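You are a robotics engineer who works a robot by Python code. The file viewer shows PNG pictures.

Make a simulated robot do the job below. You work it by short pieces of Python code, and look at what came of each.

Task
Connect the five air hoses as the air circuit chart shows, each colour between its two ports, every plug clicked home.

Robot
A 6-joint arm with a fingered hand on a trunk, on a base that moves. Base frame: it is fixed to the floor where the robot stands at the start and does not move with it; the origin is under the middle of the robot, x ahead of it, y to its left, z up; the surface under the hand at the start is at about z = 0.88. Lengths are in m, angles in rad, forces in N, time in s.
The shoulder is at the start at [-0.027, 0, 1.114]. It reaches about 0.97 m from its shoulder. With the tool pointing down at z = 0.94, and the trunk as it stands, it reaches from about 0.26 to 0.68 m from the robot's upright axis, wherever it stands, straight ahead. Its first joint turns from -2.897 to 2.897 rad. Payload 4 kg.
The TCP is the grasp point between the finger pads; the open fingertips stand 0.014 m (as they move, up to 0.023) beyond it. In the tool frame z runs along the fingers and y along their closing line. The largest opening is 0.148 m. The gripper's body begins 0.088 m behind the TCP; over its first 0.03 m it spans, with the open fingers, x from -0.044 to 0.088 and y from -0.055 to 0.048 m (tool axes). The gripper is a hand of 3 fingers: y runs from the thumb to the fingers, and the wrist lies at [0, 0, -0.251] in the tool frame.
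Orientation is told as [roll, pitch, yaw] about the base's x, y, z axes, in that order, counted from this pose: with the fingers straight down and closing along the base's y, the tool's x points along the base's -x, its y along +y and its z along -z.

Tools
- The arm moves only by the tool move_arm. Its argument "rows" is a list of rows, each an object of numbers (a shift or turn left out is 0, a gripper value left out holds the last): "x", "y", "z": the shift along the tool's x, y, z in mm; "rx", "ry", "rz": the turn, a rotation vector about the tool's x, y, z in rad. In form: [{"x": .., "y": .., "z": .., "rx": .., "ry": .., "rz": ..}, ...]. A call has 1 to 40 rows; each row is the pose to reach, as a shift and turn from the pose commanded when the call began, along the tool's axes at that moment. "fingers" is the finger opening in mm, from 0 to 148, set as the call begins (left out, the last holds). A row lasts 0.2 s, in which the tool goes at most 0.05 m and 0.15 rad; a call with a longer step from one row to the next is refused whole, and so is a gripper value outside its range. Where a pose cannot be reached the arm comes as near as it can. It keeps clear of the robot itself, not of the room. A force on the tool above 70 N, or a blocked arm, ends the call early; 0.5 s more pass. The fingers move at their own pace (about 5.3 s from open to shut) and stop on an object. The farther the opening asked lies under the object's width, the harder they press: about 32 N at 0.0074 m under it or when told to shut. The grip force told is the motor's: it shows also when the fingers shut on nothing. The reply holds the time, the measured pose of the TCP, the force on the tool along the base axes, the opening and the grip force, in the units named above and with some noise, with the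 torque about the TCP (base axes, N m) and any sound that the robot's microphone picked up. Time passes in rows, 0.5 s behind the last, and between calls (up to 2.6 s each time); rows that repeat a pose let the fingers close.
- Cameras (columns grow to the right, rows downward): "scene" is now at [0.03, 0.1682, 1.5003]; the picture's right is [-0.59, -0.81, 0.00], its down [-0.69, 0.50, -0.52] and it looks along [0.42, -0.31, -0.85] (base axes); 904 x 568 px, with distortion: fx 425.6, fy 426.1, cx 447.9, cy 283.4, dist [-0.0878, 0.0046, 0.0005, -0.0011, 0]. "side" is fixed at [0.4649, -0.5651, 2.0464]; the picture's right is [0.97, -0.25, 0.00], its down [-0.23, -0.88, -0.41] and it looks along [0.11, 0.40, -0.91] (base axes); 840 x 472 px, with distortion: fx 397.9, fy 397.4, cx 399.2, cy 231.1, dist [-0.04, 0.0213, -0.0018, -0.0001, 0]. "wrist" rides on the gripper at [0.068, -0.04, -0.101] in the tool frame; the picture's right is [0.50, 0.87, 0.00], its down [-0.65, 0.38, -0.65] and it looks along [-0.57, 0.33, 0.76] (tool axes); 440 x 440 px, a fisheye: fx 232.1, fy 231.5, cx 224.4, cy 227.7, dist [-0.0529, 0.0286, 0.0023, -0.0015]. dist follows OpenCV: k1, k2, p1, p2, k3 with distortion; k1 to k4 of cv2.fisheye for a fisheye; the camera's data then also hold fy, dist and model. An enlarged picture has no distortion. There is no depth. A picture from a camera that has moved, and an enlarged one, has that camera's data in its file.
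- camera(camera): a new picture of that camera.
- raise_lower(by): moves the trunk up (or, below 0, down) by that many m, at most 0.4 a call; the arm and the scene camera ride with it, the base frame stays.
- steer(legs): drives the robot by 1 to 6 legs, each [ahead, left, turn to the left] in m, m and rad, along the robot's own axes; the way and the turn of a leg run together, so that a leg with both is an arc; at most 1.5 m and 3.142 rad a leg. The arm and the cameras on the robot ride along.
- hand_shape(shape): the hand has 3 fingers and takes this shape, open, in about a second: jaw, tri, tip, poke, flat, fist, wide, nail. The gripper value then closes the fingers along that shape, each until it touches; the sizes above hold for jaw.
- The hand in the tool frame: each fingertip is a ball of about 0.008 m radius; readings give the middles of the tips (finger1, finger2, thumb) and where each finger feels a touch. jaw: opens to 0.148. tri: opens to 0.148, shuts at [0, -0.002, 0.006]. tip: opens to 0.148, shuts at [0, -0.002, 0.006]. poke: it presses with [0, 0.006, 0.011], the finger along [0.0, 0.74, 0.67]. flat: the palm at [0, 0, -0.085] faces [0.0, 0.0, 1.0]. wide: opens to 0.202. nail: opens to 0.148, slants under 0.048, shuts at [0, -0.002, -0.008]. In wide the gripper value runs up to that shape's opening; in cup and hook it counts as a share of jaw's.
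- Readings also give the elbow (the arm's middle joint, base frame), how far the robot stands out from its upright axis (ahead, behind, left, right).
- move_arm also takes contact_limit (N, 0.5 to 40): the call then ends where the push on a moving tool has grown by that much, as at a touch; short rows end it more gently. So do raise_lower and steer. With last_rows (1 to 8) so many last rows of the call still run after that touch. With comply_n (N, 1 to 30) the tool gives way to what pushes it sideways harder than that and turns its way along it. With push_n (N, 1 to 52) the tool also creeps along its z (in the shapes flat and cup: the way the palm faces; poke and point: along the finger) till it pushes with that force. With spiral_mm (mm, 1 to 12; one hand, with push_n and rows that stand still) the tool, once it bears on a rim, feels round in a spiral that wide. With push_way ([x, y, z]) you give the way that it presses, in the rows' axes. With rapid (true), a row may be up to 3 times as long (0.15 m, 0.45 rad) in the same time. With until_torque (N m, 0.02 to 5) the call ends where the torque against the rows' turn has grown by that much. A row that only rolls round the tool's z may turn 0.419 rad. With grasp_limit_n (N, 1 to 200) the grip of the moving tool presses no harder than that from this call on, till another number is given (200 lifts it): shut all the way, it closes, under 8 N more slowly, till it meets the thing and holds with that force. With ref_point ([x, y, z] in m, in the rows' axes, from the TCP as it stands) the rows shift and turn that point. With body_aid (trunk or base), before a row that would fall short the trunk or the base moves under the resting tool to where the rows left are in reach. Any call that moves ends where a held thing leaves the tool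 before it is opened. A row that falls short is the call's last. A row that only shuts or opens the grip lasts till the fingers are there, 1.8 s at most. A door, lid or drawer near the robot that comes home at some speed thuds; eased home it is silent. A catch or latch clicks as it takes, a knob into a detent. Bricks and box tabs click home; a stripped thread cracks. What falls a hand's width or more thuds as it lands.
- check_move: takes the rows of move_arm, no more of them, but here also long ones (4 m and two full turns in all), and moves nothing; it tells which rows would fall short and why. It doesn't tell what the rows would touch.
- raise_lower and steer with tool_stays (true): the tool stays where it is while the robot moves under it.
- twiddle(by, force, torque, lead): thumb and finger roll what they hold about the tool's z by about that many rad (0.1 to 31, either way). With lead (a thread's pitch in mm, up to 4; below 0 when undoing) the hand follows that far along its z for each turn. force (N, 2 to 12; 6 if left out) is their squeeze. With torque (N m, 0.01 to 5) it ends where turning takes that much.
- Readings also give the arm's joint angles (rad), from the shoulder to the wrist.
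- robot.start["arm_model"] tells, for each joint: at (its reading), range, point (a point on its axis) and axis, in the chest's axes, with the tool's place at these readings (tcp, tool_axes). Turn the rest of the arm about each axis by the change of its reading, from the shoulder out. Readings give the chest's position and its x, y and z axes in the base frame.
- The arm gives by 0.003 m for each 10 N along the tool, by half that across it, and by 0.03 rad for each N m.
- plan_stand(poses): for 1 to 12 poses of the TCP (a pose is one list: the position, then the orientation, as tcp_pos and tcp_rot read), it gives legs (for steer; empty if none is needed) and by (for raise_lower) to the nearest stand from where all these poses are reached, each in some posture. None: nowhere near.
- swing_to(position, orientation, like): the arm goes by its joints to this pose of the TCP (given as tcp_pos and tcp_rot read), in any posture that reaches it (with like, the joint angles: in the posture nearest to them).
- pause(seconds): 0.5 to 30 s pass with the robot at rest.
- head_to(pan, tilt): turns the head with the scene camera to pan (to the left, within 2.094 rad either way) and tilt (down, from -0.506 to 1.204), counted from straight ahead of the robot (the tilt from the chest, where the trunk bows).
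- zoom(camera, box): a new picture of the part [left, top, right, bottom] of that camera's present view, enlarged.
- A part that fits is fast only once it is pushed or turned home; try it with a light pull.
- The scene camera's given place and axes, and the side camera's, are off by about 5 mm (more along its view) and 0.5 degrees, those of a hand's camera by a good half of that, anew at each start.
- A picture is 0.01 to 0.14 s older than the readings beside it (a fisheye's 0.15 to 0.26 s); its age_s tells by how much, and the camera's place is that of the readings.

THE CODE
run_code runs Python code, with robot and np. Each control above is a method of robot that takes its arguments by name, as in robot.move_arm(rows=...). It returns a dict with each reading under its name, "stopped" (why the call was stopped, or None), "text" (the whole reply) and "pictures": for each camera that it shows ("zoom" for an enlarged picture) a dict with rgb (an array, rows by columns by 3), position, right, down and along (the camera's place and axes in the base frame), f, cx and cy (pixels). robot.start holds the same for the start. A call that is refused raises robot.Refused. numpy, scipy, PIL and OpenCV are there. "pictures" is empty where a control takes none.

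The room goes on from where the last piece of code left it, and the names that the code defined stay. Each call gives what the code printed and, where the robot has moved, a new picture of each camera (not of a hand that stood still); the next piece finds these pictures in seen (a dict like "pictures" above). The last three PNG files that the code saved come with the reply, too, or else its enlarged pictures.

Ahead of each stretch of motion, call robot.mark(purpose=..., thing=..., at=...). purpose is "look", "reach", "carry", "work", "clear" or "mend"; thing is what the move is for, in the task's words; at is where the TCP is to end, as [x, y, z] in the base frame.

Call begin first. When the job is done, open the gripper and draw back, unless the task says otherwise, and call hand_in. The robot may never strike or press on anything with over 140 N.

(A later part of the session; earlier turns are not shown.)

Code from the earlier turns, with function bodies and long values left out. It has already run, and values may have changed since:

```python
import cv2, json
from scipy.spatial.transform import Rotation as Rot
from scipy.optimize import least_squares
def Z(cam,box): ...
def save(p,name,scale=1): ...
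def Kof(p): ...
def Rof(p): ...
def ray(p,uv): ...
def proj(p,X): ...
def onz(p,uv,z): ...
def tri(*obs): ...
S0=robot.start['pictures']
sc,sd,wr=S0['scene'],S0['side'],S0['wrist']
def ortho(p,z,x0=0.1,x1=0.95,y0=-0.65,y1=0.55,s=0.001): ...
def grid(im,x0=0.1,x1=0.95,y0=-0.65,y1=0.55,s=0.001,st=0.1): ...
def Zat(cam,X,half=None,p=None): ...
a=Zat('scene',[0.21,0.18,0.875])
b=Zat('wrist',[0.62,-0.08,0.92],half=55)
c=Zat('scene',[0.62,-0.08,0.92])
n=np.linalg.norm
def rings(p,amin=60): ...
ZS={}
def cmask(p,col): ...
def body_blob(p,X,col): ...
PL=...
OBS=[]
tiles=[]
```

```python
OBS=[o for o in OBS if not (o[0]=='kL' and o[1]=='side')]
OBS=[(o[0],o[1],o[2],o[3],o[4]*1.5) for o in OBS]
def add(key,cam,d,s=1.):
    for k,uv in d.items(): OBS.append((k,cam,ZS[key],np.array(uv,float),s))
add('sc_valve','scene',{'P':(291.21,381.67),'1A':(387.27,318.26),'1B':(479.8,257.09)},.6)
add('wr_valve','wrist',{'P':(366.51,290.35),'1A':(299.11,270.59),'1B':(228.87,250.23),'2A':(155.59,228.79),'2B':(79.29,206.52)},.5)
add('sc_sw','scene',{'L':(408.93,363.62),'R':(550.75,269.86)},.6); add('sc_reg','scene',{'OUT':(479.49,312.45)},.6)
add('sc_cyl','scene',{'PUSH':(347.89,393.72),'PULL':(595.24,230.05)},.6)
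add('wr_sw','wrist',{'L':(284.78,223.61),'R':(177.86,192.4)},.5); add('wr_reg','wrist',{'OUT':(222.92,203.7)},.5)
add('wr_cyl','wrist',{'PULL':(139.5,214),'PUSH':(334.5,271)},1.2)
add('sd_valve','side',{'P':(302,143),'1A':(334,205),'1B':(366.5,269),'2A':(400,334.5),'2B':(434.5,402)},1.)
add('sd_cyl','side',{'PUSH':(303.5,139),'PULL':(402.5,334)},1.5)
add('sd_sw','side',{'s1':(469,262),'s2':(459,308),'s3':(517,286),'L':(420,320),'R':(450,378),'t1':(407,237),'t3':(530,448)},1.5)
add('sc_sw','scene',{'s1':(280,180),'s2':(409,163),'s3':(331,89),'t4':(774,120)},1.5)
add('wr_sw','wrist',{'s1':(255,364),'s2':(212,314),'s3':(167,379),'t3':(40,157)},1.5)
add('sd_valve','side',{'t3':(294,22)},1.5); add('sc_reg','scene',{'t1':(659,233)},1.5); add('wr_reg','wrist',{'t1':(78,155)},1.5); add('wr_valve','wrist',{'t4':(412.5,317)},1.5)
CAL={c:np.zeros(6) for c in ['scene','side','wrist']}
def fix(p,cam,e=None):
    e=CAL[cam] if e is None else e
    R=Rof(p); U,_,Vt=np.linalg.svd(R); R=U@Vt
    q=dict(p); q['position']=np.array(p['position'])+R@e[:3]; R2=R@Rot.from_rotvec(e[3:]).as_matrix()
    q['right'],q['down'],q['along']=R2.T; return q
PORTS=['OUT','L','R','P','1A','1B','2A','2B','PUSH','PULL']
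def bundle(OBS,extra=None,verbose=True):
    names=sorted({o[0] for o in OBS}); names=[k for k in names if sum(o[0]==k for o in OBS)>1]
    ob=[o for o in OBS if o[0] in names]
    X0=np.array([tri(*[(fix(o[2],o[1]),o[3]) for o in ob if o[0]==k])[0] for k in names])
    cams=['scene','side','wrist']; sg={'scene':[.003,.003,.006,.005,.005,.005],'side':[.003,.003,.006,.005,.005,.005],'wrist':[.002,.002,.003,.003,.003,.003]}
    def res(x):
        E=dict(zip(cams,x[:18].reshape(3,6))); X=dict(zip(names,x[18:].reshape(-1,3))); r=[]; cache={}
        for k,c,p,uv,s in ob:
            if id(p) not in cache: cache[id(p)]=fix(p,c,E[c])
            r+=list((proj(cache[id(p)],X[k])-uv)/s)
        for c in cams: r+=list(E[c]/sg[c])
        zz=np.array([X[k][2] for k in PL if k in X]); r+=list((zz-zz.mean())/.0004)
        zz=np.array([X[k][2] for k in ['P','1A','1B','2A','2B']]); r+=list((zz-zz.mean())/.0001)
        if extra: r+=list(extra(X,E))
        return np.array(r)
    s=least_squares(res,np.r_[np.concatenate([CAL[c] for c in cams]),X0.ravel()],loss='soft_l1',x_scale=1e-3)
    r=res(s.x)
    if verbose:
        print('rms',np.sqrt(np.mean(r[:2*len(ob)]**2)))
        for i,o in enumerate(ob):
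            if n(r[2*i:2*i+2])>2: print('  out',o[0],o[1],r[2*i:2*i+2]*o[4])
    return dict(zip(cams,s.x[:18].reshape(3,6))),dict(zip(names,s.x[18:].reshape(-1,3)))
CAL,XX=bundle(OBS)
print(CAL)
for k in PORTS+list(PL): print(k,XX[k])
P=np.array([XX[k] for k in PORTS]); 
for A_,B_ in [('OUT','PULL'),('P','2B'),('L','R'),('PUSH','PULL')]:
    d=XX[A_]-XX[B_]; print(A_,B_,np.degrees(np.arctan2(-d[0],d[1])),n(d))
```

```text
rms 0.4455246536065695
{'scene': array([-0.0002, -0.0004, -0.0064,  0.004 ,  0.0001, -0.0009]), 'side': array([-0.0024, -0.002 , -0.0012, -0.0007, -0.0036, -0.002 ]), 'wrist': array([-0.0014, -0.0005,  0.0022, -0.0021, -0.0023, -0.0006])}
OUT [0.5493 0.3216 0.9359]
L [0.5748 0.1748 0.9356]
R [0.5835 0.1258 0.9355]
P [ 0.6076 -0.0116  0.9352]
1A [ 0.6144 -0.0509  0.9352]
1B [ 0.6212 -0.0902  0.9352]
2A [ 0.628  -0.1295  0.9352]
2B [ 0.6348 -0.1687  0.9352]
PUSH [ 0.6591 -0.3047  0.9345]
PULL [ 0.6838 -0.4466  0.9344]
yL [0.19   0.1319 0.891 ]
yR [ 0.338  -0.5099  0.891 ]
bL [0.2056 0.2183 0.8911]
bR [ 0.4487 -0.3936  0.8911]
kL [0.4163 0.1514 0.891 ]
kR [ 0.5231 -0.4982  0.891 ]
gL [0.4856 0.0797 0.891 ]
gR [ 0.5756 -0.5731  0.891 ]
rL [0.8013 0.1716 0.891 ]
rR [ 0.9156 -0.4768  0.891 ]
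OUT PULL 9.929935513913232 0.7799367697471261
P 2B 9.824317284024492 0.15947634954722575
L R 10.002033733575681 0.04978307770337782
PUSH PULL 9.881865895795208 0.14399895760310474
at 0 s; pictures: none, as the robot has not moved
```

```python
def extra(X,E):
    zz=np.array([X[k][2] for k in PORTS])
    return [(n(X['P']-X['2B'])-.16)/.0002,(n(X['L']-X['R'])-.05)/.0002]+list((zz-zz.mean())/.0003)
CAL,XX=bundle(OBS,extra); print(CAL)
yaw0=np.radians(9.92); U=np.array([np.cos(yaw0),np.sin(yaw0),0]); V=np.array([-U[1],U[0],0]); W=np.array([0,0,1.]); TF=np.array([U,V,W])
def tf(X): return np.array(X)@TF.T
def ft(X): return np.array(X)@TF
for k in PORTS+list(PL): print(k,XX[k],tf(XX[k]))
F=lambda key,cam: fix(ZS[key],cam)
zt=XX['gL'][2]-.007
print('wall',tf(onz(F('sd_cyl','side'),(700,180),zt)),tf(onz(F('sd_sw','side'),(740,218),zt)))
print('edge',tf(onz(fix(a,'scene'),(700,353),zt)),tf(onz(fix(sd,'side'),(300,340),zt)))
print('left edge',tf(onz(fix(sc,'scene'),(160,395),zt)),'right edge',tf(onz(fix(sd,'side'),(470,421),zt)))
def onu(p,uv,u):
    o,d=ray(p,uv); return o+d*(u-o@U)/(d@U)
uf=tf(XX['P'])[0]
print('valve top',tf(onu(F('sc_valve','scene'),(210,340),uf)),tf(onu(F('sc_valve','scene'),(696,25),uf)),'bottom',tf(onu(F('sc_valve','scene'),(270,532),uf)))
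print('valve back',tf(tri((F('sc_valve','scene'),(38,205)),(F('sd_valve','side'),(438,14)))[0]))
print('coil',tf(tri((F('sc_valve','scene'),(215,60)),(F('sd_valve','side'),(422,82)))[0]))
print('sw top',tf(onu(F('sc_sw','scene'),(258,356),uf)),tf(onu(F('sc_sw','scene'),(607,132),uf)),'back',tf(tri((F('sc_sw','scene'),(126,220)),(F('sd_sw','side'),(498,217)))[0]))
print('lever',tf(tri((F('sc_sw','scene'),(292,123)),(F('sd_sw','side'),(491,266)))[0]))
print('reg top',tf(onu(F('sc_reg','scene'),(263,312),uf)),tf(onu(F('sc_reg','scene'),(512,155),uf)),'gauge',tf(tri((F('sc_reg','scene'),(342,189)),(F('sd_sw','side'),(327,94)))[0]))
print('cyl top',tf(onu(F('sc_cyl','scene'),(298,345),uf)),tf(onu(F('sc_cyl','scene'),(645,120),uf)),'back',tf(tri((F('sc_cyl','scene'),(499,43)),(F('sd_cyl','side'),(538,311)))[0]),'nut',tf(tri((F('sc_cyl','scene'),(676,101)),(F('sd_cyl','side'),(529,449)))[0]))
save(Z('side',[60,150,400,370]),'a.png'); save(Z('scene',[400,330,780,568]),'b.png'); save(Z('side',[250,120,400,235]),'c.png')
```

```text
rms 0.456026711138808
{'scene': array([-0.0002,  0.0007, -0.007 ,  0.005 ,  0.0006, -0.001 ]), 'side': array([-0.0016, -0.0018, -0.0038, -0.0012, -0.0034, -0.0018]), 'wrist': array([-0.0017, -0.0004,  0.0024, -0.0014, -0.003 , -0.0009])}
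OUT [0.5502 0.3223 0.9342] [0.5975 0.2227 0.9342]
L [0.5758 0.175  0.9341] [0.5973 0.0732 0.9341]
R [0.5844 0.1258 0.9341] [0.5973 0.0232 0.9341]
P [ 0.6085 -0.012   0.9341] [ 0.5973 -0.1167  0.9341]
1A [ 0.6153 -0.0514  0.9341] [ 0.5973 -0.1566  0.9341]
1B [ 0.6222 -0.0908  0.9341] [ 0.5972 -0.1966  0.9341]
2A [ 0.6289 -0.1303  0.9341] [ 0.5971 -0.2367  0.9341]
2B [ 0.6358 -0.1696  0.9341] [ 0.5971 -0.2766  0.9341]
PUSH [ 0.6596 -0.3057  0.934 ] [ 0.5971 -0.4148  0.934 ]
PULL [ 0.6844 -0.4479  0.934 ] [ 0.5971 -0.5591  0.934 ]
yL [0.1897 0.1319 0.8898] [0.2096 0.0973 0.8898]
yR [ 0.3381 -0.5118  0.8898] [ 0.2448 -0.5624  0.8898]
bL [0.2054 0.2185 0.8899] [0.2399 0.1799 0.8899]
bR [ 0.4492 -0.3952  0.89  ] [ 0.3744 -0.4666  0.89  ]
kL [0.4166 0.1514 0.8898] [0.4364 0.0774 0.8898]
kR [ 0.5238 -0.5001  0.8898] [ 0.4298 -0.5829  0.8898]
gL [0.4862 0.0795 0.8898] [ 0.4926 -0.0054  0.8898]
gR [ 0.5765 -0.5753  0.8899] [ 0.4688 -0.666   0.8899]
rL [0.8026 0.1715 0.8898] [0.8202 0.0307 0.8898]
rR [ 0.9173 -0.4787  0.8898] [ 0.8211 -0.6296  0.8898]
wall [ 0.8536 -0.5506  0.8828] [0.8545 0.0898 0.8828]
edge [0.1801 0.1123 0.8828] [ 0.1728 -0.3486  0.8828]
left edge [0.5027 0.3386 0.8828] right edge [ 0.5167 -0.7397  0.8828]
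valve top [ 0.5973 -0.094   0.9678] [ 0.5973 -0.2997  0.9687] bottom [ 0.5973 -0.0934  0.8815]
valve back [ 0.686  -0.0933  0.9673]
coil [ 0.648  -0.1478  1.0126]
sw top [0.5973 0.1064 0.9687] [ 0.5973 -0.0105  0.9686] back [0.671  0.1063 0.967 ]
lever [0.6444 0.057  0.9895]
reg top [0.5973 0.2584 0.979 ] [0.5973 0.1869 0.9785] gauge [0.5974 0.223  1.0005]
cyl top [ 0.5973 -0.3881  0.9679] [ 0.5973 -0.5842  0.9687] back [ 0.6757 -0.586   0.9681] nut [ 0.6363 -0.6577  0.9302]
at 0 s; pictures: a.png, b.png, c.png
```

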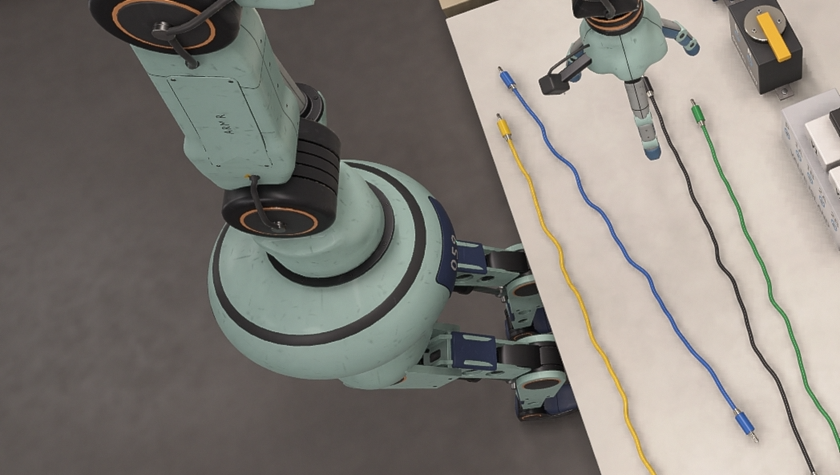

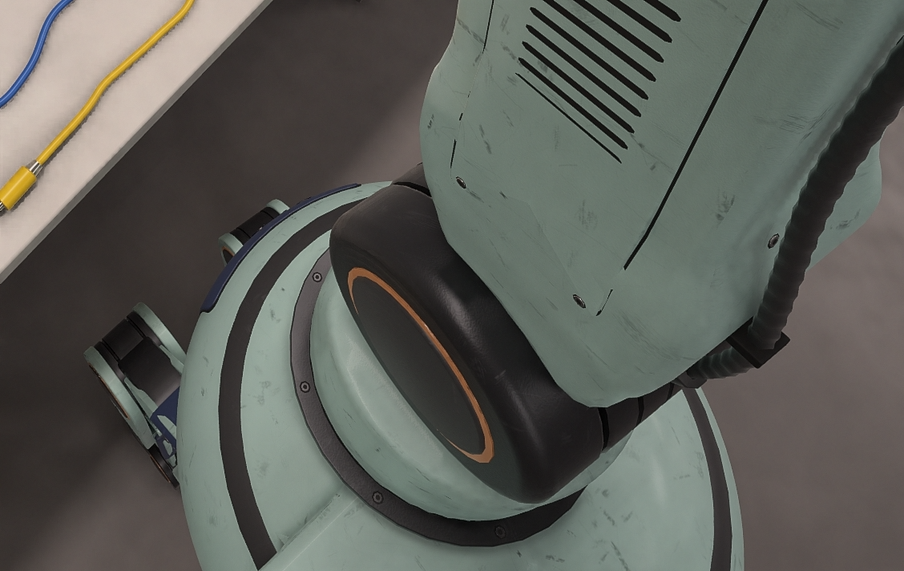

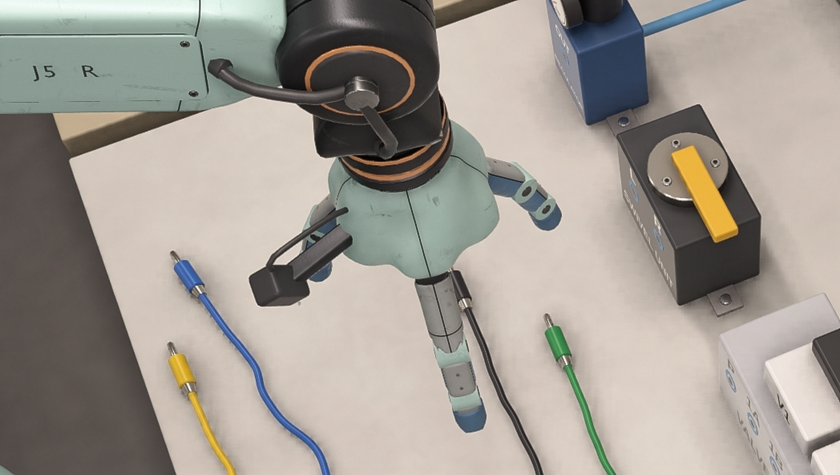

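```python
AM=robot.start['arm_model']; JI=[0,1,3,4,5,6]
q_at=np.array(AM['at']); JP=np.array(AM['point']); JA=np.array(AM['axis']); JR=np.array(AM['range'])
R0=np.diag([-1.,1,-1])
def rpy2R(r): return Rot.from_euler('xyz',r).as_matrix()@R0
def R2rpy(R): return Rot.from_matrix(R@R0).as_euler('xyz')
def rv(w): return cv2.Rodrigues(np.array(w,float))[0]
def lg(R): return Rot.from_matrix(R).as_rotvec()
def orth(R):
    A,_,B=np.linalg.svd(R); return A@B
TA=orth(np.array(AM['tool_axes']).T)
def fk(q,ch,full=False):
    R=np.eye(3);t=np.zeros(3);pts=[]
    for i,j in enumerate(JI):
        pts.append(R@JP[j]+t)
        Rj=rv(JA[j]/n(JA[j])*(q[i]-q_at[j])); t=t+R@(JP[j]-Rj@JP[j]); R=R@Rj
    p=ch[1]@(R@np.array(AM['tcp'])+t)+ch[0]; Rt=ch[1]@R@TA
    if full: return p,Rt,np.array(pts)@ch[1].T+ch[0]
    return p,Rt
def chest(r): return np.array(r['chest position']),orth(np.array(r['chest axes']).T)
def qof(r): return np.array(r['joint angles'])[JI]
ch0=chest(robot.start); q0=qof(robot.start)
print(fk(q0,ch0,True))
def ik(p,R,ch,qs):
    lo,hi=JR[JI,0],JR[JI,1]
    def f(q):
        a,b=fk(q,ch); return np.r_[a-p,0.3*lg(b@R.T)]
    s=least_squares(f,np.clip(qs,lo+1e-3,hi-1e-3),bounds=(lo,hi),max_nfev=60); return s.x,n(s.fun)
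def row(p0,Ra,p1,Rb):
    d=Ra.T@(np.array(p1)-p0)*1000; w=lg(Ra.T@Rb)
    return dict(x=float(d[0]),y=float(d[1]),z=float(d[2]),rx=float(w[0]),ry=float(w[1]),rz=float(w[2]))
def Rg(az,th,top=30.):
    # az: table-frame azimuth of the plug (deg), th: tilt from vertical (deg); top: tool azimuth that points up/forward
    az=np.radians(az);th=np.radians(th);tp=np.radians(top)
    a=U*np.cos(az)+V*np.sin(az); z=a*np.sin(th)-W*np.cos(th); t=a*np.cos(th)+W*np.sin(th); s=np.cross(z,t)
    x=t*np.cos(tp)-s*np.sin(tp); y=np.cross(z,x); return np.array([x,y,z]).T
p0=np.array(robot.start['tcp_pos']); Rs=rpy2R(robot.start['tcp_rot'])
for th in [20,25,30,35,40]:
    p=ft([.82,.03,.9]); R=Rg(0,th,top=150)
    r=robot.check_move(rows=[row(p0,Rs,p,R)]); print(th,r['text']); print('   ',robot.plan_stand(poses=[list(map(float,np.r_[p,R2rpy(R)]))])['text']); print('   ',ik(p,R,ch0,q0))
```

```text
(array([ 0.4209, -0.0391,  1.2004]), array([[-1.    ,  0.0003,  0.0016],
       [ 0.0003,  1.    , -0.0003],
       [-0.0016, -0.0003, -1.    ]]), array([[-0.0502, -0.0003,  0.9493],
       [-0.0264, -0.0003,  1.1151],
       [ 0.0755, -0.0052,  1.4773],
       [ 0.1907, -0.0161,  1.4944],
       [ 0.4205, -0.0391,  1.4511],
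       [ 0.4206, -0.0391,  1.3811]]))
20 would fall short: row 1 (row 1: the arm is stretched; short by 0.064 m and 0.07 rad; no clear posture reaches the last pose from here; it does with the base 0.1 m ahead and 0.0 to the left; it does with the tool turned by [0.209, -0.471, 0.052] rad about the base axes; with body_aid the robot looks for a place from which the rows are in reach)
fingertips at the last pose, as now bent (base frame): [[0.756, 0.233, 0.88], [0.882, 0.183, 0.922], [0.78, 0.094, 0.88]]
    legs: [[0.075, 0.0, 0.0], [0.0, 0.0, -0.262]]
by: 0.0
    (array([-0.2095,  1.31  ,  0.211 , -0.044 ,  1.0728, -1.0063]), np.float64(0.029197800679814576))
25 would fall short: row 1 (row 1: the arm is stretched; short by 0.031 m and 0.035 rad; the last pose is in reach with the trunk moved by 0.05 m; with body_aid the robot looks for a place from which the rows are in reach)
fingertips at the last pose, as now bent (base frame): [[0.757, 0.234, 0.877], [0.879, 0.183, 0.929], [0.782, 0.094, 0.877]]
    legs: [[0.075, 0.0, 0.0]]
by: 0.0
    (array([-0.2102,  1.3175,  0.211 , -0.0486,  1.0109, -1.0032]), np.float64(0.01332736575198991))
30 every row is in reach
fingertips at the last pose, as now bent (base frame): [[0.759, 0.234, 0.874], [0.877, 0.183, 0.936], [0.784, 0.094, 0.874]]
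    legs: [[0.075, 0.0, 0.0]]
by: 0.0
    (array([-0.2109,  1.2434,  0.3858, -0.0581,  0.85  , -0.9927]), np.float64(9.663077399060722e-12))
35 every row is in reach
fingertips at the last pose, as now bent (base frame): [[0.762, 0.235, 0.871], [0.873, 0.182, 0.942], [0.786, 0.095, 0.871]]
    legs: [[0.075, 0.0, 0.0]]
by: 0.0
    (array([-0.2114,  1.1114,  0.6957, -0.0819,  0.5854, -0.9663]), np.float64(7.732617418786432e-12))
40 every row is in reach
fingertips at the last pose, as now bent (base frame): [[0.764, 0.235, 0.869], [0.869, 0.181, 0.948], [0.789, 0.095, 0.869]]
    legs: [[0.075, 0.0, 0.0]]
by: 0.0
    (array([-0.2117,  1.0508,  0.8636, -0.1217,  0.3918, -0.9258]), np.float64(2.9052837755384178e-11))
at 0 s; pictures: scene, wrist, side
```

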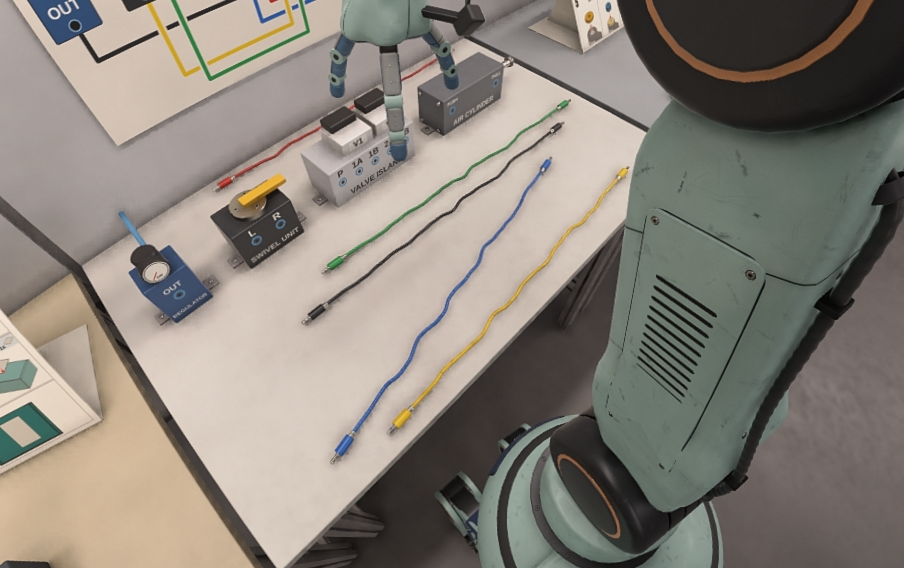

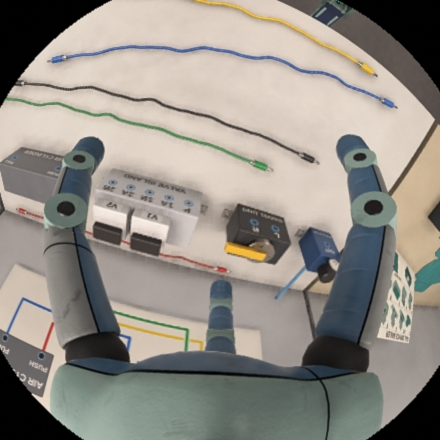

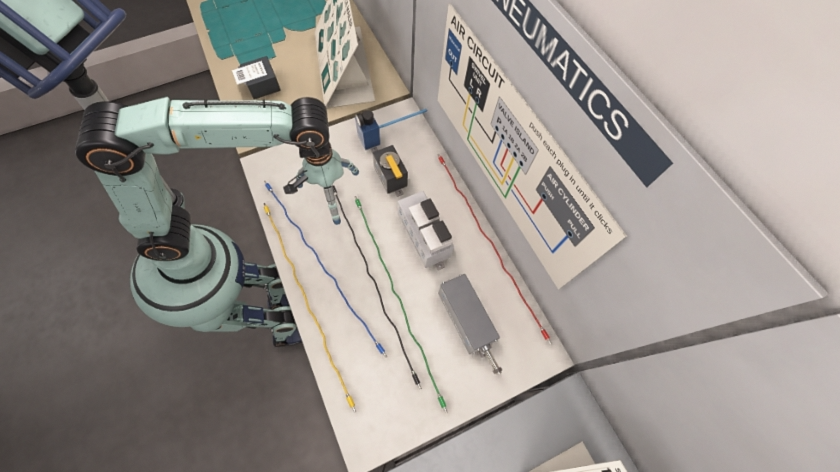

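```python
pa=fix(Z('side',[60,150,400,370]),'side'); pb=fix(Z('scene',[400,330,780,568]),'scene')
sil=[(pa,u) for u in [(208,280),(219,235),(230,335),(270,365),(330,380),(400,360),(440,313),(457,260),(441,200),(400,170),(350,160)]]+[(pb,u) for u in [(177,440),(181,370),(200,312),(235,255),(290,207),(350,184),(718,410),(738,470),(744,530),(200,560)]]
def rs(x):
    c=ch0[0]+ch0[1]@np.array([x[0],0,x[1]]); Sx=np.array([x[2],x[2],x[3]]); r=[]
    for p,uv in sil:
        o,d=ray(p,uv); o=(ch0[1].T@(o-c))/Sx; d=(ch0[1].T@d)/Sx; d/=n(d); r.append((n(np.cross(o,d))-1)*x[2])
    return r
s=least_squares(rs,[0.03,-.28,.17,.12]); print(s.x,np.array(s.fun)); cb=ch0[0]+ch0[1]@np.array([s.x[0],0,s.x[1]]); print(cb,tf(cb))
print('knee',tri((pa,(470,268)),(pb,(130,345))),tri((pa,(474,352)),(pb,(255,228))))
print('edge',[tf(onz(pa,u,.882)) for u in [(480,124),(530,270),(590,450)]],tf(onz(pb,(130,128),.882)))
save(Z('scene',[260,440,460,568]),'a.png'); save(Z('scene',[470,210,680,345]),'b.png')
def chat(u,v,h):
    Rz=rv([0,0,h]); return ft([u,v,0])+Rz@ch0[0],Rz@ch0[1]
AZ={'yL':92,'yR':-90,'bL':100,'bR':-78,'kL':90,'kR':-92,'gL':88,'gR':-92}
for st in [(0,0,0),(0,-.15,0.17),(0,-.25,.17),(-.04,-.25,.17)]:
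    ch=chat(*st); print(st)
    for k in AZ:
        q,e=ik(XX[k]+[0,0,.012],Rg(AZ[k],55),ch,[0,.4,2,-np.sign(AZ[k])*1.2*-1,-1.2,1]); 
        if e>1e-4: q,e=ik(XX[k]+[0,0,.012],Rg(AZ[k],55),ch,[0,.4,2,-np.sign(AZ[k])*1.2,-1.2,1])
        print('  ',k,q.round(2),round(e,4))
    for k in ['OUT','R','P','2B','PULL']:
        q,e=ik(XX[k]-.04*U+[0,0,.012],Rg(0,55),ch,[0,.4,2,0,-.5,1]); print('  ',k,q.round(2),round(e,4))
```

```text
[ 0.0028 -0.3017  0.1698  0.1513] [ 0.0009 -0.0026 -0.0002 -0.0012  0.0037  0.005  -0.0045 -0.003   0.0023 -0.0021 -0.0063 -0.0025 -0.      0.0006  0.002   0.0037  0.0035  0.0029  0.0023
 -0.0002 -0.004 ]
[-0.0963 -0.0003  0.8204] [-0.0949  0.0163  0.8204]
knee (array([0.0526, 0.0775, 0.5606]), [0.04427788308745547, 0.04427788308745544]) (array([ 0.0564, -0.087 ,  0.5803]), [0.0498676868193445, 0.04986768681934449])
edge [array([0.1767, 0.123 , 0.882 ]), array([ 0.1762, -0.1395,  0.882 ]), array([ 0.1736, -0.4127,  0.882 ])] [0.1832 0.0121 0.882 ]
(0, 0, 0)
   yL [ 0.25  0.5   2.57 -1.98 -0.97  0.96] 0.0019
   yR [ 0.74  0.68  1.99  0.86 -0.62  0.79] 0.0
   bL [-0.08  0.51  2.47 -1.85 -0.95  1.08] 0.0
   bR [ 0.47  0.65  2.    0.95 -0.67  0.73] 0.0
   kL [ 0.1   0.68  1.88 -2.08 -1.14  1.51] 0.0
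   kR [ 0.51  0.9   1.38  1.65 -0.66  0.08] 0.0
   gL [ 0.22  0.8   1.59 -2.18 -1.28  1.63] 0.0
   gR [ 0.57  1.15  0.85  1.99 -0.69 -0.39] 0.0
   OUT [-0.7   0.55  2.06  0.82 -0.67  0.59] 0.0
   R [-0.22  0.44  2.25  0.09 -0.65  0.97] 0.0
   P [ 0.14  0.46  2.19 -0.45 -0.64  1.25] 0.0
   2B [ 0.47  0.58  1.94 -1.02 -0.66  1.61] 0.0
   PULL [ 0.81  1.07  0.92 -1.85 -0.87  2.42] 0.0
(0, -0.15, 0.17)
   yL [-0.16  0.52  2.57 -1.43 -0.95  0.97] 0.0174
   yR [ 0.64  0.56  2.35  0.98 -0.82  0.99] 0.0
   bL [-0.4   0.53  2.39 -1.41 -0.89  1.14] 0.0
   bR [ 0.3   0.56  2.24  1.19 -0.83  0.84] 0.0
   kL [-0.05  0.65  1.95 -1.8  -0.99  1.53] 0.0
   kR [ 0.45  0.74  1.75  1.6  -0.79  0.39] 0.0
   gL [ 0.11  0.73  1.75 -1.96 -1.1   1.63] 0.0
   gR [ 0.55  0.88  1.43  1.72 -0.75  0.13] 0.0
   OUT [-0.78  0.71  1.7   1.3  -0.71  0.24] 0.0
   R [-0.43  0.5   2.13  0.66 -0.66  0.7 ] 0.0
   P [-0.09  0.44  2.25  0.13 -0.65  0.98] 0.0
   2B [ 0.32  0.47  2.19 -0.48 -0.65  1.29] 0.0
   PULL [ 0.82  0.76  1.6  -1.41 -0.73  1.95] 0.0
(0, -0.25, 0.17)
   yL [-0.52  0.52  2.53 -1.05 -0.91  0.97] 0.0
   yR [ 0.36  0.51  2.5   1.19 -0.92  1.08] 0.0
   bL [-0.64  0.59  2.23 -1.25 -0.8   1.25] 0.0
   bR [ 0.04  0.54  2.3   1.43 -0.92  0.86] 0.0
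   kL [-0.26  0.68  1.89 -1.66 -0.89  1.59] 0.0
   kR [ 0.26  0.68  1.88  1.68 -0.9   0.5 ] 0.0
   gL [-0.08  0.73  1.76 -1.82 -0.99  1.67] 0.0
   gR [ 0.39  0.79  1.63  1.71 -0.84  0.3 ] 0.0
   OUT [-0.9   0.87  1.37  1.58 -0.77 -0.03] 0.0
   R [-0.63  0.59  1.95  1.   -0.67  0.48] 0.0
   P [-0.34  0.47  2.18  0.51 -0.65  0.79] 0.0
   2B [ 0.07  0.44  2.25 -0.1  -0.65  1.1 ] 0.0
   PULL [ 0.68  0.62  1.87 -1.11 -0.68  1.7 ] 0.0
(-0.04, -0.25, 0.17)
   yL [-0.46  0.53  2.43 -1.18 -0.88  1.08] 0.0
   yR [ 0.32  0.53  2.39  1.31 -0.89  0.96] 0.0
   bL [-0.58  0.62  2.13 -1.38 -0.8   1.36] 0.0
   bR [ 0.04  0.58  2.17  1.51 -0.92  0.74] 0.0
   kL [-0.24  0.74  1.74 -1.74 -0.91  1.7 ] 0.0
   kR [ 0.24  0.74  1.74  1.77 -0.92  0.39] 0.0
   gL [-0.07  0.79  1.6  -1.89 -1.02  1.78] 0.0
   gR [ 0.36  0.86  1.47  1.81 -0.87  0.18] 0.0
   OUT [-0.85  0.93  1.23  1.64 -0.73 -0.15] 0.0
   R [-0.58  0.63  1.83  1.03 -0.61  0.4 ] 0.0
   P [-0.31  0.52  2.05  0.52 -0.58  0.74] 0.0
   2B [ 0.06  0.49  2.12 -0.1  -0.57  1.11] 0.0
   PULL [ 0.63  0.67  1.75 -1.14 -0.62  1.78] 0.0
at 0 s; pictures: a.png, b.png
```

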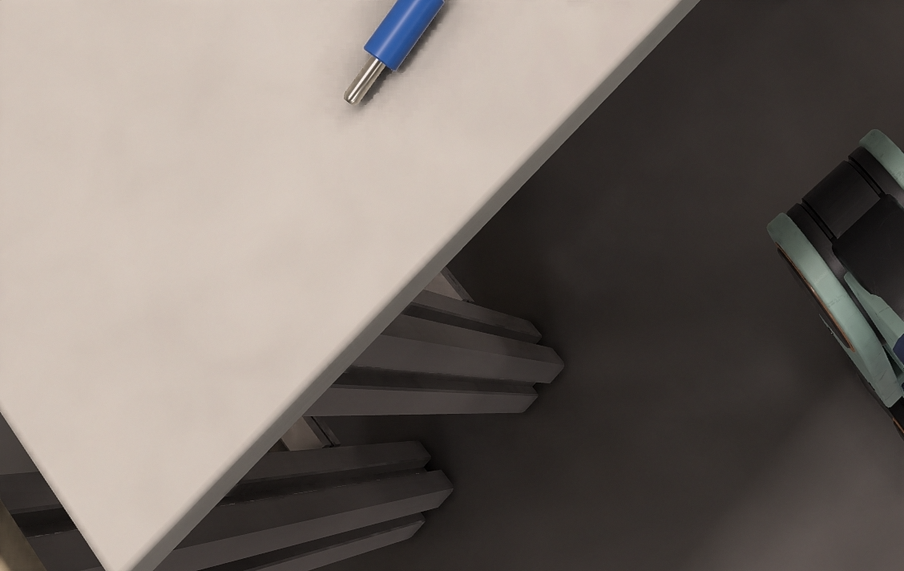

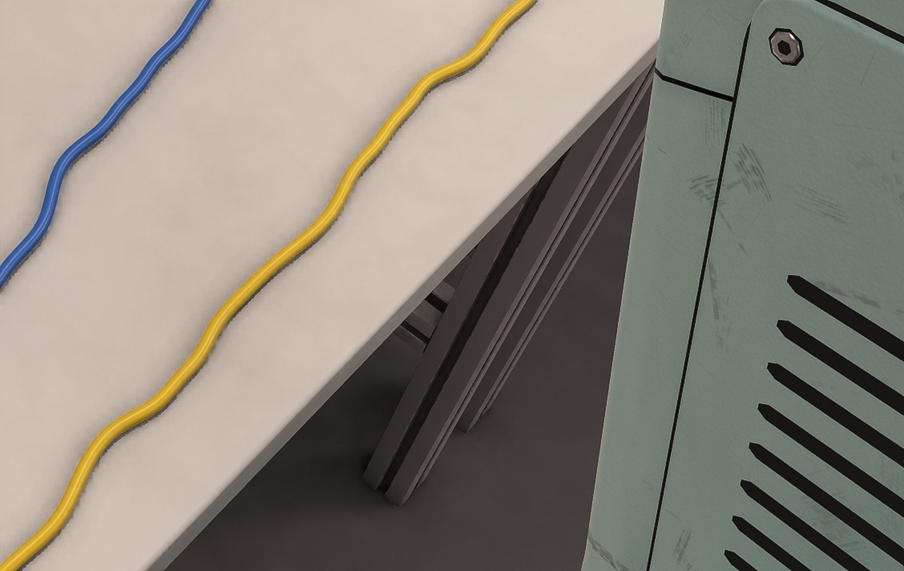

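```python
from scipy.ndimage import map_coordinates, gaussian_filter
from scipy.interpolate import PchipInterpolator, CubicSpline
def axis_of(az,el=0.):
    az=np.radians(az);el=np.radians(el); return (U*np.cos(az)+V*np.sin(az))*np.cos(el)+W*np.sin(el)
def circ(c,a,r,N=48):
    e1=np.cross(a,W); e1/=n(e1); e2=np.cross(a,e1); t=np.linspace(0,2*np.pi,N,endpoint=False)
    return c+r*(np.outer(np.cos(t),e1)+np.outer(np.sin(t),e2))
def hull(p,c,a,part='body'):
    prof={'body':[(-.014,.0066),(-.0135,.007),(.0135,.007),(.014,.0066)],'pin':[(.014,.0035),(.0285,.0035),(.030,.0022)]}[part]
    uv=proj(p,np.vstack([circ(c+s*a,a,r) for s,r in prof])).astype(np.float32)
    return cv2.convexHull(uv)
def samples(h,step=3.):
    h=h.reshape(-1,2).astype(float); h=np.vstack([h,h[:1]]); L=np.r_[0,np.cumsum(n(np.diff(h,axis=0),axis=1))]
    s=np.arange(0,L[-1],max(step,L[-1]/120)); f=lambda s:np.c_[np.interp(s%L[-1],L,h[:,0]),np.interp(s%L[-1],L,h[:,1])]
    pts=f(s); t=f(s+1)-f(s-1); t/=n(t,axis=1)[:,None]; nn=np.c_[t[:,1],-t[:,0]]
    if np.mean(np.sum(nn*(pts-pts.mean(0)),1))<0: nn=-nn
    return pts,nn
def softmask(p,col):
    im=np.asarray(p['rgb']).astype(float); r,g,b=im[...,0],im[...,1],im[...,2]; s=r+g+b+30
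    if col=='g': return (g-r)/s-0.06
    if col=='b': return (b-r)/s-0.07
    if col=='y': return (0.5*(r+g)-b)/s-0.17
    if col=='r': return (r-g)/s-0.16
    if col=='k': return (100-im.max(2))/255.
def edges(p,M,h,rng):
    pts,nn=samples(h); d=np.arange(-rng,rng+.01,.25); out=[]
    for q,m in zip(pts,nn):
        xy=q+np.outer(d,m); v=map_coordinates(M,[xy[:,1],xy[:,0]],order=1,mode='nearest')
        i=np.where((v[:-1]>0)&(v[1:]<=0))[0]
        if len(i): 
            j=i[np.argmin(abs(d[i]))]; out.append(q+m*(d[j]+.25*v[j]/(v[j]-v[j+1])))
    return out
def fitplug(pics,col,c,az,el=0.,zfix=None,pts=(),rng0=3.5):
    # pts: extra (pic,uv,s) picks of axis points s m ahead of the sleeve's middle
    x=np.r_[np.array(c)*1000,az,el]; Ms=[gaussian_filter(softmask(p,col),.6) for p in pics]; x0=x.copy()
    for rng in [rng0,2,1.2,.8,.6]:
        a=axis_of(x[3],x[4]); c=x[:3]/1000; sc_=[p['f']/np.dot(c-p['position'],p['along'])/1000 for p in pics]
        E=[edges(p,M,hull(p,c,a),max(rng*s,2)) for p,M,s in zip(pics,Ms,sc_)]
        def res(x):
            a=axis_of(x[3],x[4]); c=x[:3]/1000; r=[]
            for p,e,s in zip(pics,E,sc_):
                h=hull(p,c,a); r+=[cv2.pointPolygonTest(h,(float(q[0]),float(q[1])),True)/s/.15 for q in e]
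            for p,uv,s_ in pts:
                s=p['f']/np.dot(c-p['position'],p['along'])/1000; r+=list((proj(p,c+s_*a)-uv)/s/.4)*25
            r+=list((x-x0)/[10,10,10,30,30])
            if zfix is not None: r+=[(x[2]-zfix*1000)/.3,x[4]/1.]*40
            return np.array(r)
        def jac(x):
            return np.array([(res(x+e)-res(x-e))/(2*e.sum()) for e in np.diag([.03,.03,.03,.15,.15])]).T
        so=least_squares(res,x,jac,loss='cauchy' if rng<1.5 else 'soft_l1',max_nfev=15); x=so.x
    return x[:3]/1000,x[3],x[4],[len(e) for e in E],float(np.median(abs(so.fun))*.15)
def overlay(p,c,az,el=0.,size=440,mm=80,extra=(),ctr=None):
    a=axis_of(az,el); s=p['f']/np.dot(c-p['position'],p['along'])/1000; k=size/(mm*s); u=proj(p,c+.006*a if ctr is None else ctr)
    A=np.array([[k,0,size/2-k*u[0]],[0,k,size/2-k*u[1]]]); im=cv2.warpAffine(np.asarray(p['rgb']).astype(np.uint8),A,(size,size),flags=cv2.INTER_CUBIC)
    for part in ['body','pin']:
        h=hull(p,c,a,part).reshape(-1,2)*k+A[:,2]; cv2.polylines(im,[np.round(h*16).astype(np.int32)],True,(255,0,255),1,cv2.LINE_AA,4)
    for X in extra:
        q=proj(p,X)*k+A[:,2]; cv2.drawMarker(im,(int(round(q[0])),int(round(q[1]))),(255,255,0),cv2.MARKER_CROSS,9,1)
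    return im
ZP=0.8895; PG={}; tl=[]
for k in PL:
    az=AZ.get(k,90 if k[1]=='L' else -90)
    pics=[F(c+k,c) for c in ['scene','side'] if (c,k) not in [('side','kL'),('scene','rR')]]
    c_,az,el,ne,md=fitplug(pics,k[0],XX[k],az,zfix=ZP); PG[k]=(c_,az); print(k,tf(c_),round(az,1),round(el,1),ne,round(md,2)); tl.append(overlay(pics[0],c_,az,el,size=280))
save(np.vstack([np.hstack(tl[:5]),np.hstack(tl[5:])]),'a.png')
```

```text
yL [0.2096 0.0968 0.8895] 91.1 -0.0 [82, 32] 0.04
yR [ 0.2453 -0.5622  0.8895] -86.9 -0.1 [20, 62] 0.01
bL [0.2398 0.1797 0.8895] 101.5 -0.2 [116, 31] 0.05
bR [ 0.3742 -0.4663  0.8895] -78.5 -0.1 [39, 60] 0.04
kL [0.4364 0.0777 0.8895] 85.2 -0.0 [47] 0.01
kR [ 0.4309 -0.583   0.8895] -90.6 -0.1 [7, 60] 0.01
gL [ 0.4932 -0.0069  0.8885] 88.0 -0.0 [47, 40] 0.06
gR [ 0.4694 -0.6656  0.8895] -91.9 -0.1 [21, 64] 0.01
rL [0.822  0.0294 0.8887] 90.1 -0.0 [60, 38] 0.19
rR [ 0.8214 -0.6293  0.8895] -90.0 -0.0 [60] 0.0
at 0 s; pictures: a.png
```

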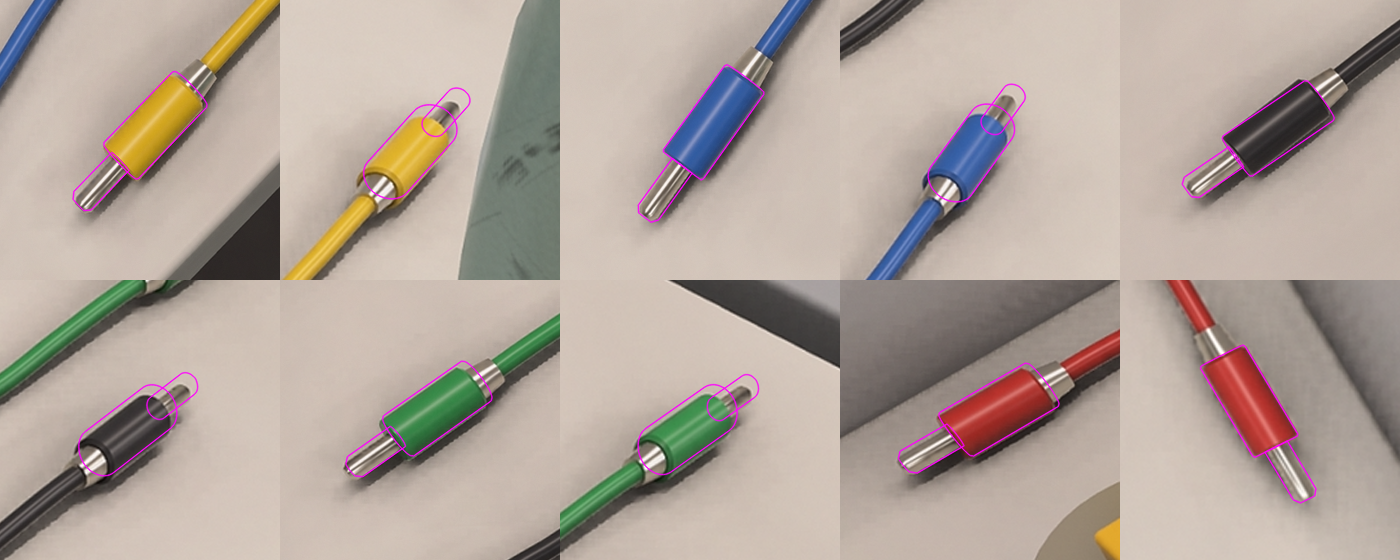

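```python
DIM=dict(h=.0135,r=.007,pin=.0155)
def hull(p,c,a,part='body'):
    h,r,pn=DIM['h'],DIM['r'],DIM['pin']
    prof={'body':[(-h,r-.0004),(-h+.0004,r),(h-.0004,r),(h,r-.0004)],'pin':[(h,.0035),(h+pn-.0015,.0035),(h+pn,.0022)]}[part]
    uv=proj(p,np.vstack([circ(c+s*a,a,r) for s,r in prof])).astype(np.float32)
    return cv2.convexHull(uv)
tl=[]
for k,cam in [('yL','scene'),('bL','scene'),('gL','scene'),('rL','scene'),('gR','side'),('rR','side')]:
    p=F(cam+k,cam); c_,az,el,ne,md=fitplug([p],k[0],*PG[k],zfix=ZP); s_=p['f']/np.dot(c_-p['position'],p['along'])/1000
    E=edges(p,gaussian_filter(softmask(p,k[0]),.6),hull(p,c_,axis_of(az)),1.5*s_); D0=dict(DIM)
    def rr(x):
        DIM['h'],DIM['r']=x[3]/1000,x[4]/1000; h=hull(p,np.r_[x[:2]/1000,ZP],axis_of(x[2])); return np.array([cv2.pointPolygonTest(h,(float(q[0]),float(q[1])),True)/s_/.15 for q in E])
    so=least_squares(rr,np.r_[c_[:2]*1000,az,13.3,7],lambda x:np.array([(rr(x+e)-rr(x-e))/.1 for e in np.eye(5)*.05]).T,loss='soft_l1'); rr(so.x)
    print(k,so.x,len(E)); tl.append(overlay(p,np.r_[so.x[:2]/1000,ZP],so.x[2],size=450,mm=55)); DIM.update(D0)
save(np.vstack([np.hstack(tl[:3]),np.hstack(tl[3:])]),'a.png')
```

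```text
yL [189.686  131.9957  93.0543  13.4949   6.6783] 114
bL [205.4777 218.4058 101.7647  13.8509   6.768 ] 118
gL [485.6861  79.5129  87.8628  13.2219   6.6917] 92
rL [802.9856 171.3531  90.0382  13.4717   6.6925] 79
gR [ 577.1152 -574.7793  -91.9796   14.0515    6.8412] 63
rR [ 917.6826 -478.3987  -90.1309   14.0321    6.7588] 59
at 0 s; pictures: a.png
```

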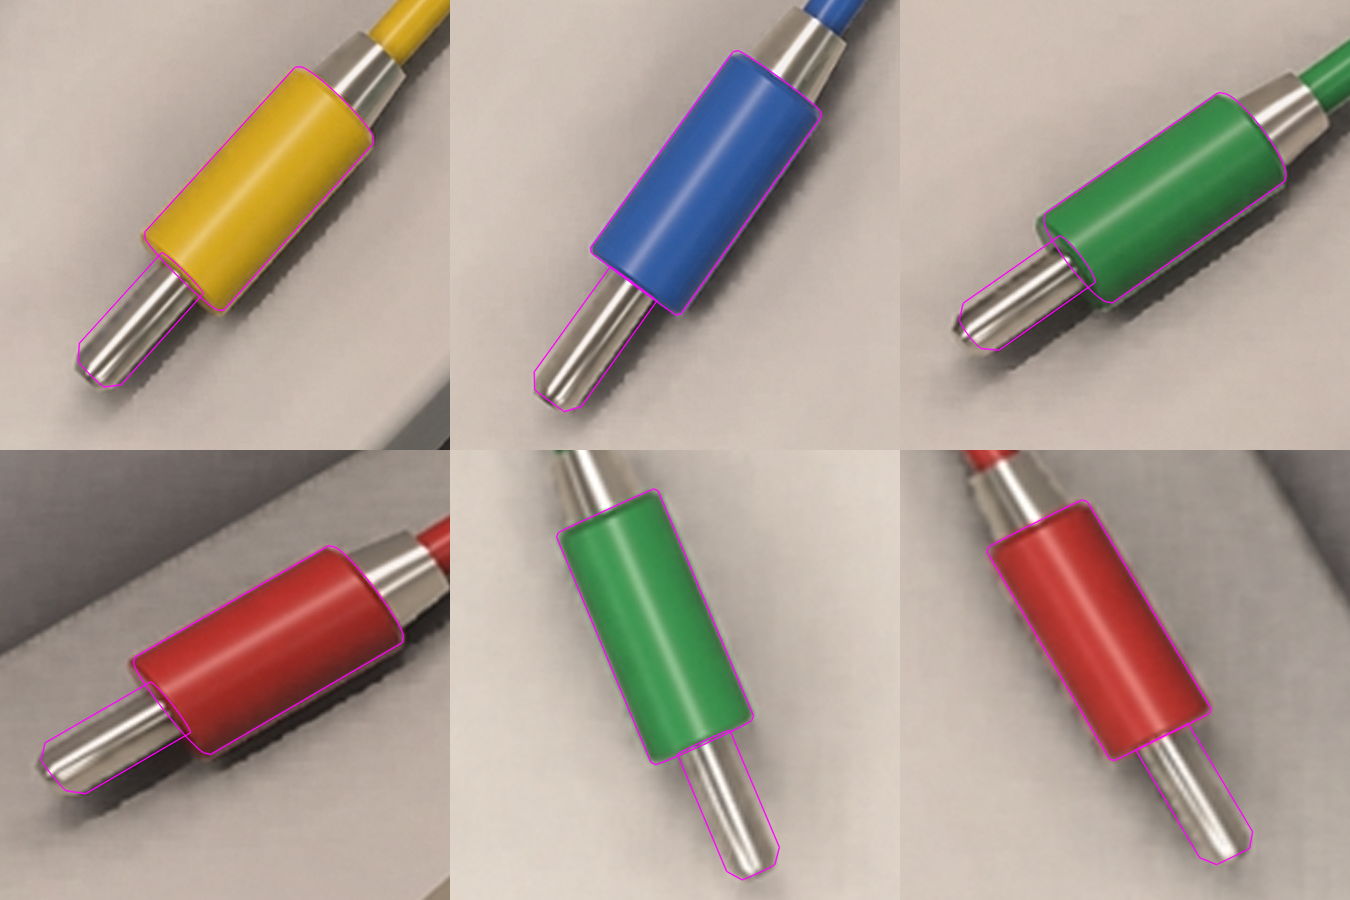

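```python
DIM=dict(h=.0139,r=.00675,pin=.015)
def hull(p,c,a,part='body'):
    h,r,pn=DIM['h'],DIM['r'],DIM['pin']
    prof={'body':[(-h,r-.0007),(-h+.0007,r),(h-.0007,r),(h,r-.0007)],'pin':[(h,.00325),(h+pn-.002,.00325),(h+pn,.0018)],'cone':[(-h,.0056),(-h-.009,.0048),(-h-.02,.004)]}[part]
    uv=proj(p,np.vstack([circ(c+s*a,a,r) for s,r in prof])).astype(np.float32)
    return cv2.convexHull(uv)
def fitplug(pics,col,c,az,el=0.,zfix=None,pts=(),rng0=3.5,occ=None,prior=None):
    x=np.r_[np.array(c)*1000,az,el]; Ms=[gaussian_filter(softmask(p,col),.6) for p in pics]; x0=x.copy()
    for rng in [rng0,rng0,2,1.2,.8]:
        a=axis_of(x[3],x[4]); c=x[:3]/1000; sc_=[p['f']/np.dot(c-p['position'],p['along'])/1000 for p in pics]
        E=[]
        for p,M,s in zip(pics,Ms,sc_):
            hs=[hull(p,c,a,'cone')]+(occ(p) if occ else [])
            E.append([q for q in edges(p,M,hull(p,c,a),max(rng*s,2)) if all(cv2.pointPolygonTest(h,(float(q[0]),float(q[1])),False)<0 for h in hs)])
        def res(x):
            a=axis_of(x[3],x[4]); c=x[:3]/1000; r=[]
            for p,e,s in zip(pics,E,sc_):
                h=hull(p,c,a); r+=[cv2.pointPolygonTest(h,(float(q[0]),float(q[1])),True)/s/.3 for q in e]
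            for p,uv,s_ in pts:
                s=p['f']/np.dot(c-p['position'],p['along'])/1000; r+=list((proj(p,c+s_*a)-uv)/s/.5)*25
            r+=list((x-x0)/[10,10,10,30,30])
            if zfix is not None: r+=[(x[2]-zfix*1000)/.3,x[4]/1.]*40
            if prior: r+=list(prior(c,a))
            return np.array(r)
        def jac(x):
            return np.array([(res(x+e)-res(x-e))/(2*e.sum()) for e in np.diag([.03,.03,.03,.15,.15])]).T
        so=least_squares(res,x,jac,loss='cauchy' if rng<1.5 else 'soft_l1',f_scale=1 if rng<2.5 else 3,max_nfev=15); x=so.x
    global LASTE; LASTE=E
    return x[:3]/1000,x[3],x[4],[len(e) for e in E],float(np.median(abs(so.fun[:max(1,sum(map(len,E)))]))*.3)
OBS=[o for o in OBS if o[0] not in PL]; rows_=[]
for cam in ['scene','side','wrist']:
    tl=[]
    for k in PL:
        if (cam,k) in [('side','kL'),('scene','rR')] or (cam=='wrist' and k not in ['kL','gL','rL']): tl.append(np.zeros((160,160,3),np.uint8)); continue
        p=F(cam+k,cam); c_,az,el,ne,md=fitplug([p],k[0],XX[k],AZ.get(k,PG[k][1]),zfix=ZP)
        print(cam,k,tf(c_),round(az,1),ne,round(md,2)); tl.append(overlay(p,c_,az,size=160,mm=55))
        OBS.append((k,cam,ZS[cam+k],proj(p,c_),1. if k[0]!='k' else 2.))
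    rows_.append(np.hstack(tl))
save(np.vstack(rows_),'a.png')
CAL,XX=bundle(OBS,extra); print(CAL)
for k in PORTS+list(PL): print(k,XX[k],tf(XX[k]))
```

```text
scene yL [0.2096 0.097  0.8895] 93.0 [95] 0.07
scene yR [ 0.2445 -0.5568  0.8895] -86.7 [59] 0.19
scene bL [0.24   0.1797 0.8895] 101.7 [102] 0.03
scene bR [ 0.3735 -0.4623  0.8895] -78.1 [60] 0.04
scene kL [0.4364 0.0774 0.8895] 83.4 [37] 0.29
scene kR [ 0.4295 -0.5784  0.8895] -90.8 [44] 0.06
scene gL [ 0.4921 -0.0063  0.8895] 87.9 [68] 0.06
scene gR [ 0.4682 -0.6614  0.8895] -91.9 [51] 0.09
scene rL [0.8205 0.0301 0.8895] 89.8 [65] 0.06
side yL [0.2096 0.0947 0.8895] 92.8 [40] 0.1
side yR [ 0.245  -0.5623  0.8895] -86.9 [54] 0.04
side bL [0.2402 0.1778 0.8895] 101.4 [39] 0.09
side bR [ 0.3742 -0.4663  0.8895] -78.3 [49] 0.17
side kR [ 0.4312 -0.583   0.8895] -90.7 [52] 0.08
side gL [ 0.4933 -0.0071  0.8895] 87.9 [40] 0.07
side gR [ 0.4695 -0.6658  0.8895] -92.1 [55] 0.09
side rL [0.822  0.0292 0.8895] 89.8 [38] 0.05
side rR [ 0.8215 -0.6295  0.8895] -90.0 [52] 0.03
wrist kL [0.4377 0.0752 0.8895] 86.3 [44] 0.17
wrist gL [ 0.493  -0.0066  0.8895] 88.0 [63] 0.01
wrist rL [0.8194 0.0299 0.8895] 89.9 [46] 0.09
rms 0.33628199352410926
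{'scene': array([-0.0005, -0.0005, -0.0101,  0.0016,  0.0023, -0.0028]), 'side': array([-0.0004, -0.0009, -0.0022, -0.0001, -0.0059, -0.0007]), 'wrist': array([-0.0005, -0.0009,  0.0015, -0.0006, -0.0023, -0.0004])}
OUT [0.5486 0.3236 0.9341] [0.5962 0.2242 0.9341]
L [0.5742 0.1759 0.9341] [0.5959 0.0744 0.9341]
R [0.5828 0.1267 0.934 ] [0.5959 0.0244 0.934 ]
P [ 0.6068 -0.0112  0.9341] [ 0.5958 -0.1156  0.9341]
1A [ 0.6136 -0.0507  0.9341] [ 0.5957 -0.1556  0.9341]
1B [ 0.6205 -0.0901  0.9341] [ 0.5957 -0.1956  0.9341]
2A [ 0.6272 -0.1295  0.9341] [ 0.5955 -0.2356  0.9341]
2B [ 0.6341 -0.1689  0.9341] [ 0.5955 -0.2756  0.9341]
PUSH [ 0.6578 -0.305   0.9341] [ 0.5955 -0.4138  0.9341]
PULL [ 0.6826 -0.4472  0.9341] [ 0.5953 -0.5581  0.9341]
yL [0.1881 0.1321 0.8875] [0.2081 0.0977 0.8875]
yR [ 0.3364 -0.51    0.8874] [ 0.2435 -0.5603  0.8874]
bL [0.2039 0.2195 0.8875] [0.2387 0.1811 0.8875]
bR [ 0.4474 -0.3933  0.8875] [ 0.3729 -0.4644  0.8875]
kL [0.4164 0.152  0.8874] [0.4363 0.078  0.8874]
kR [ 0.5232 -0.4984  0.8874] [ 0.4295 -0.5811  0.8874]
gL [0.4855 0.0795 0.8878] [ 0.4919 -0.0053  0.8878]
gR [ 0.5754 -0.5734  0.8875] [ 0.4681 -0.6639  0.8875]
rL [0.8028 0.1723 0.8875] [0.8205 0.0314 0.8875]
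Traceback (most recent call last):
  File "code13", line 42, in <module>
    for k in PORTS+list(PL): print(k,XX[k],tf(XX[k]))
                                     ~~^^^
KeyError: 'rR'
at 0 s; pictures: a.png
```

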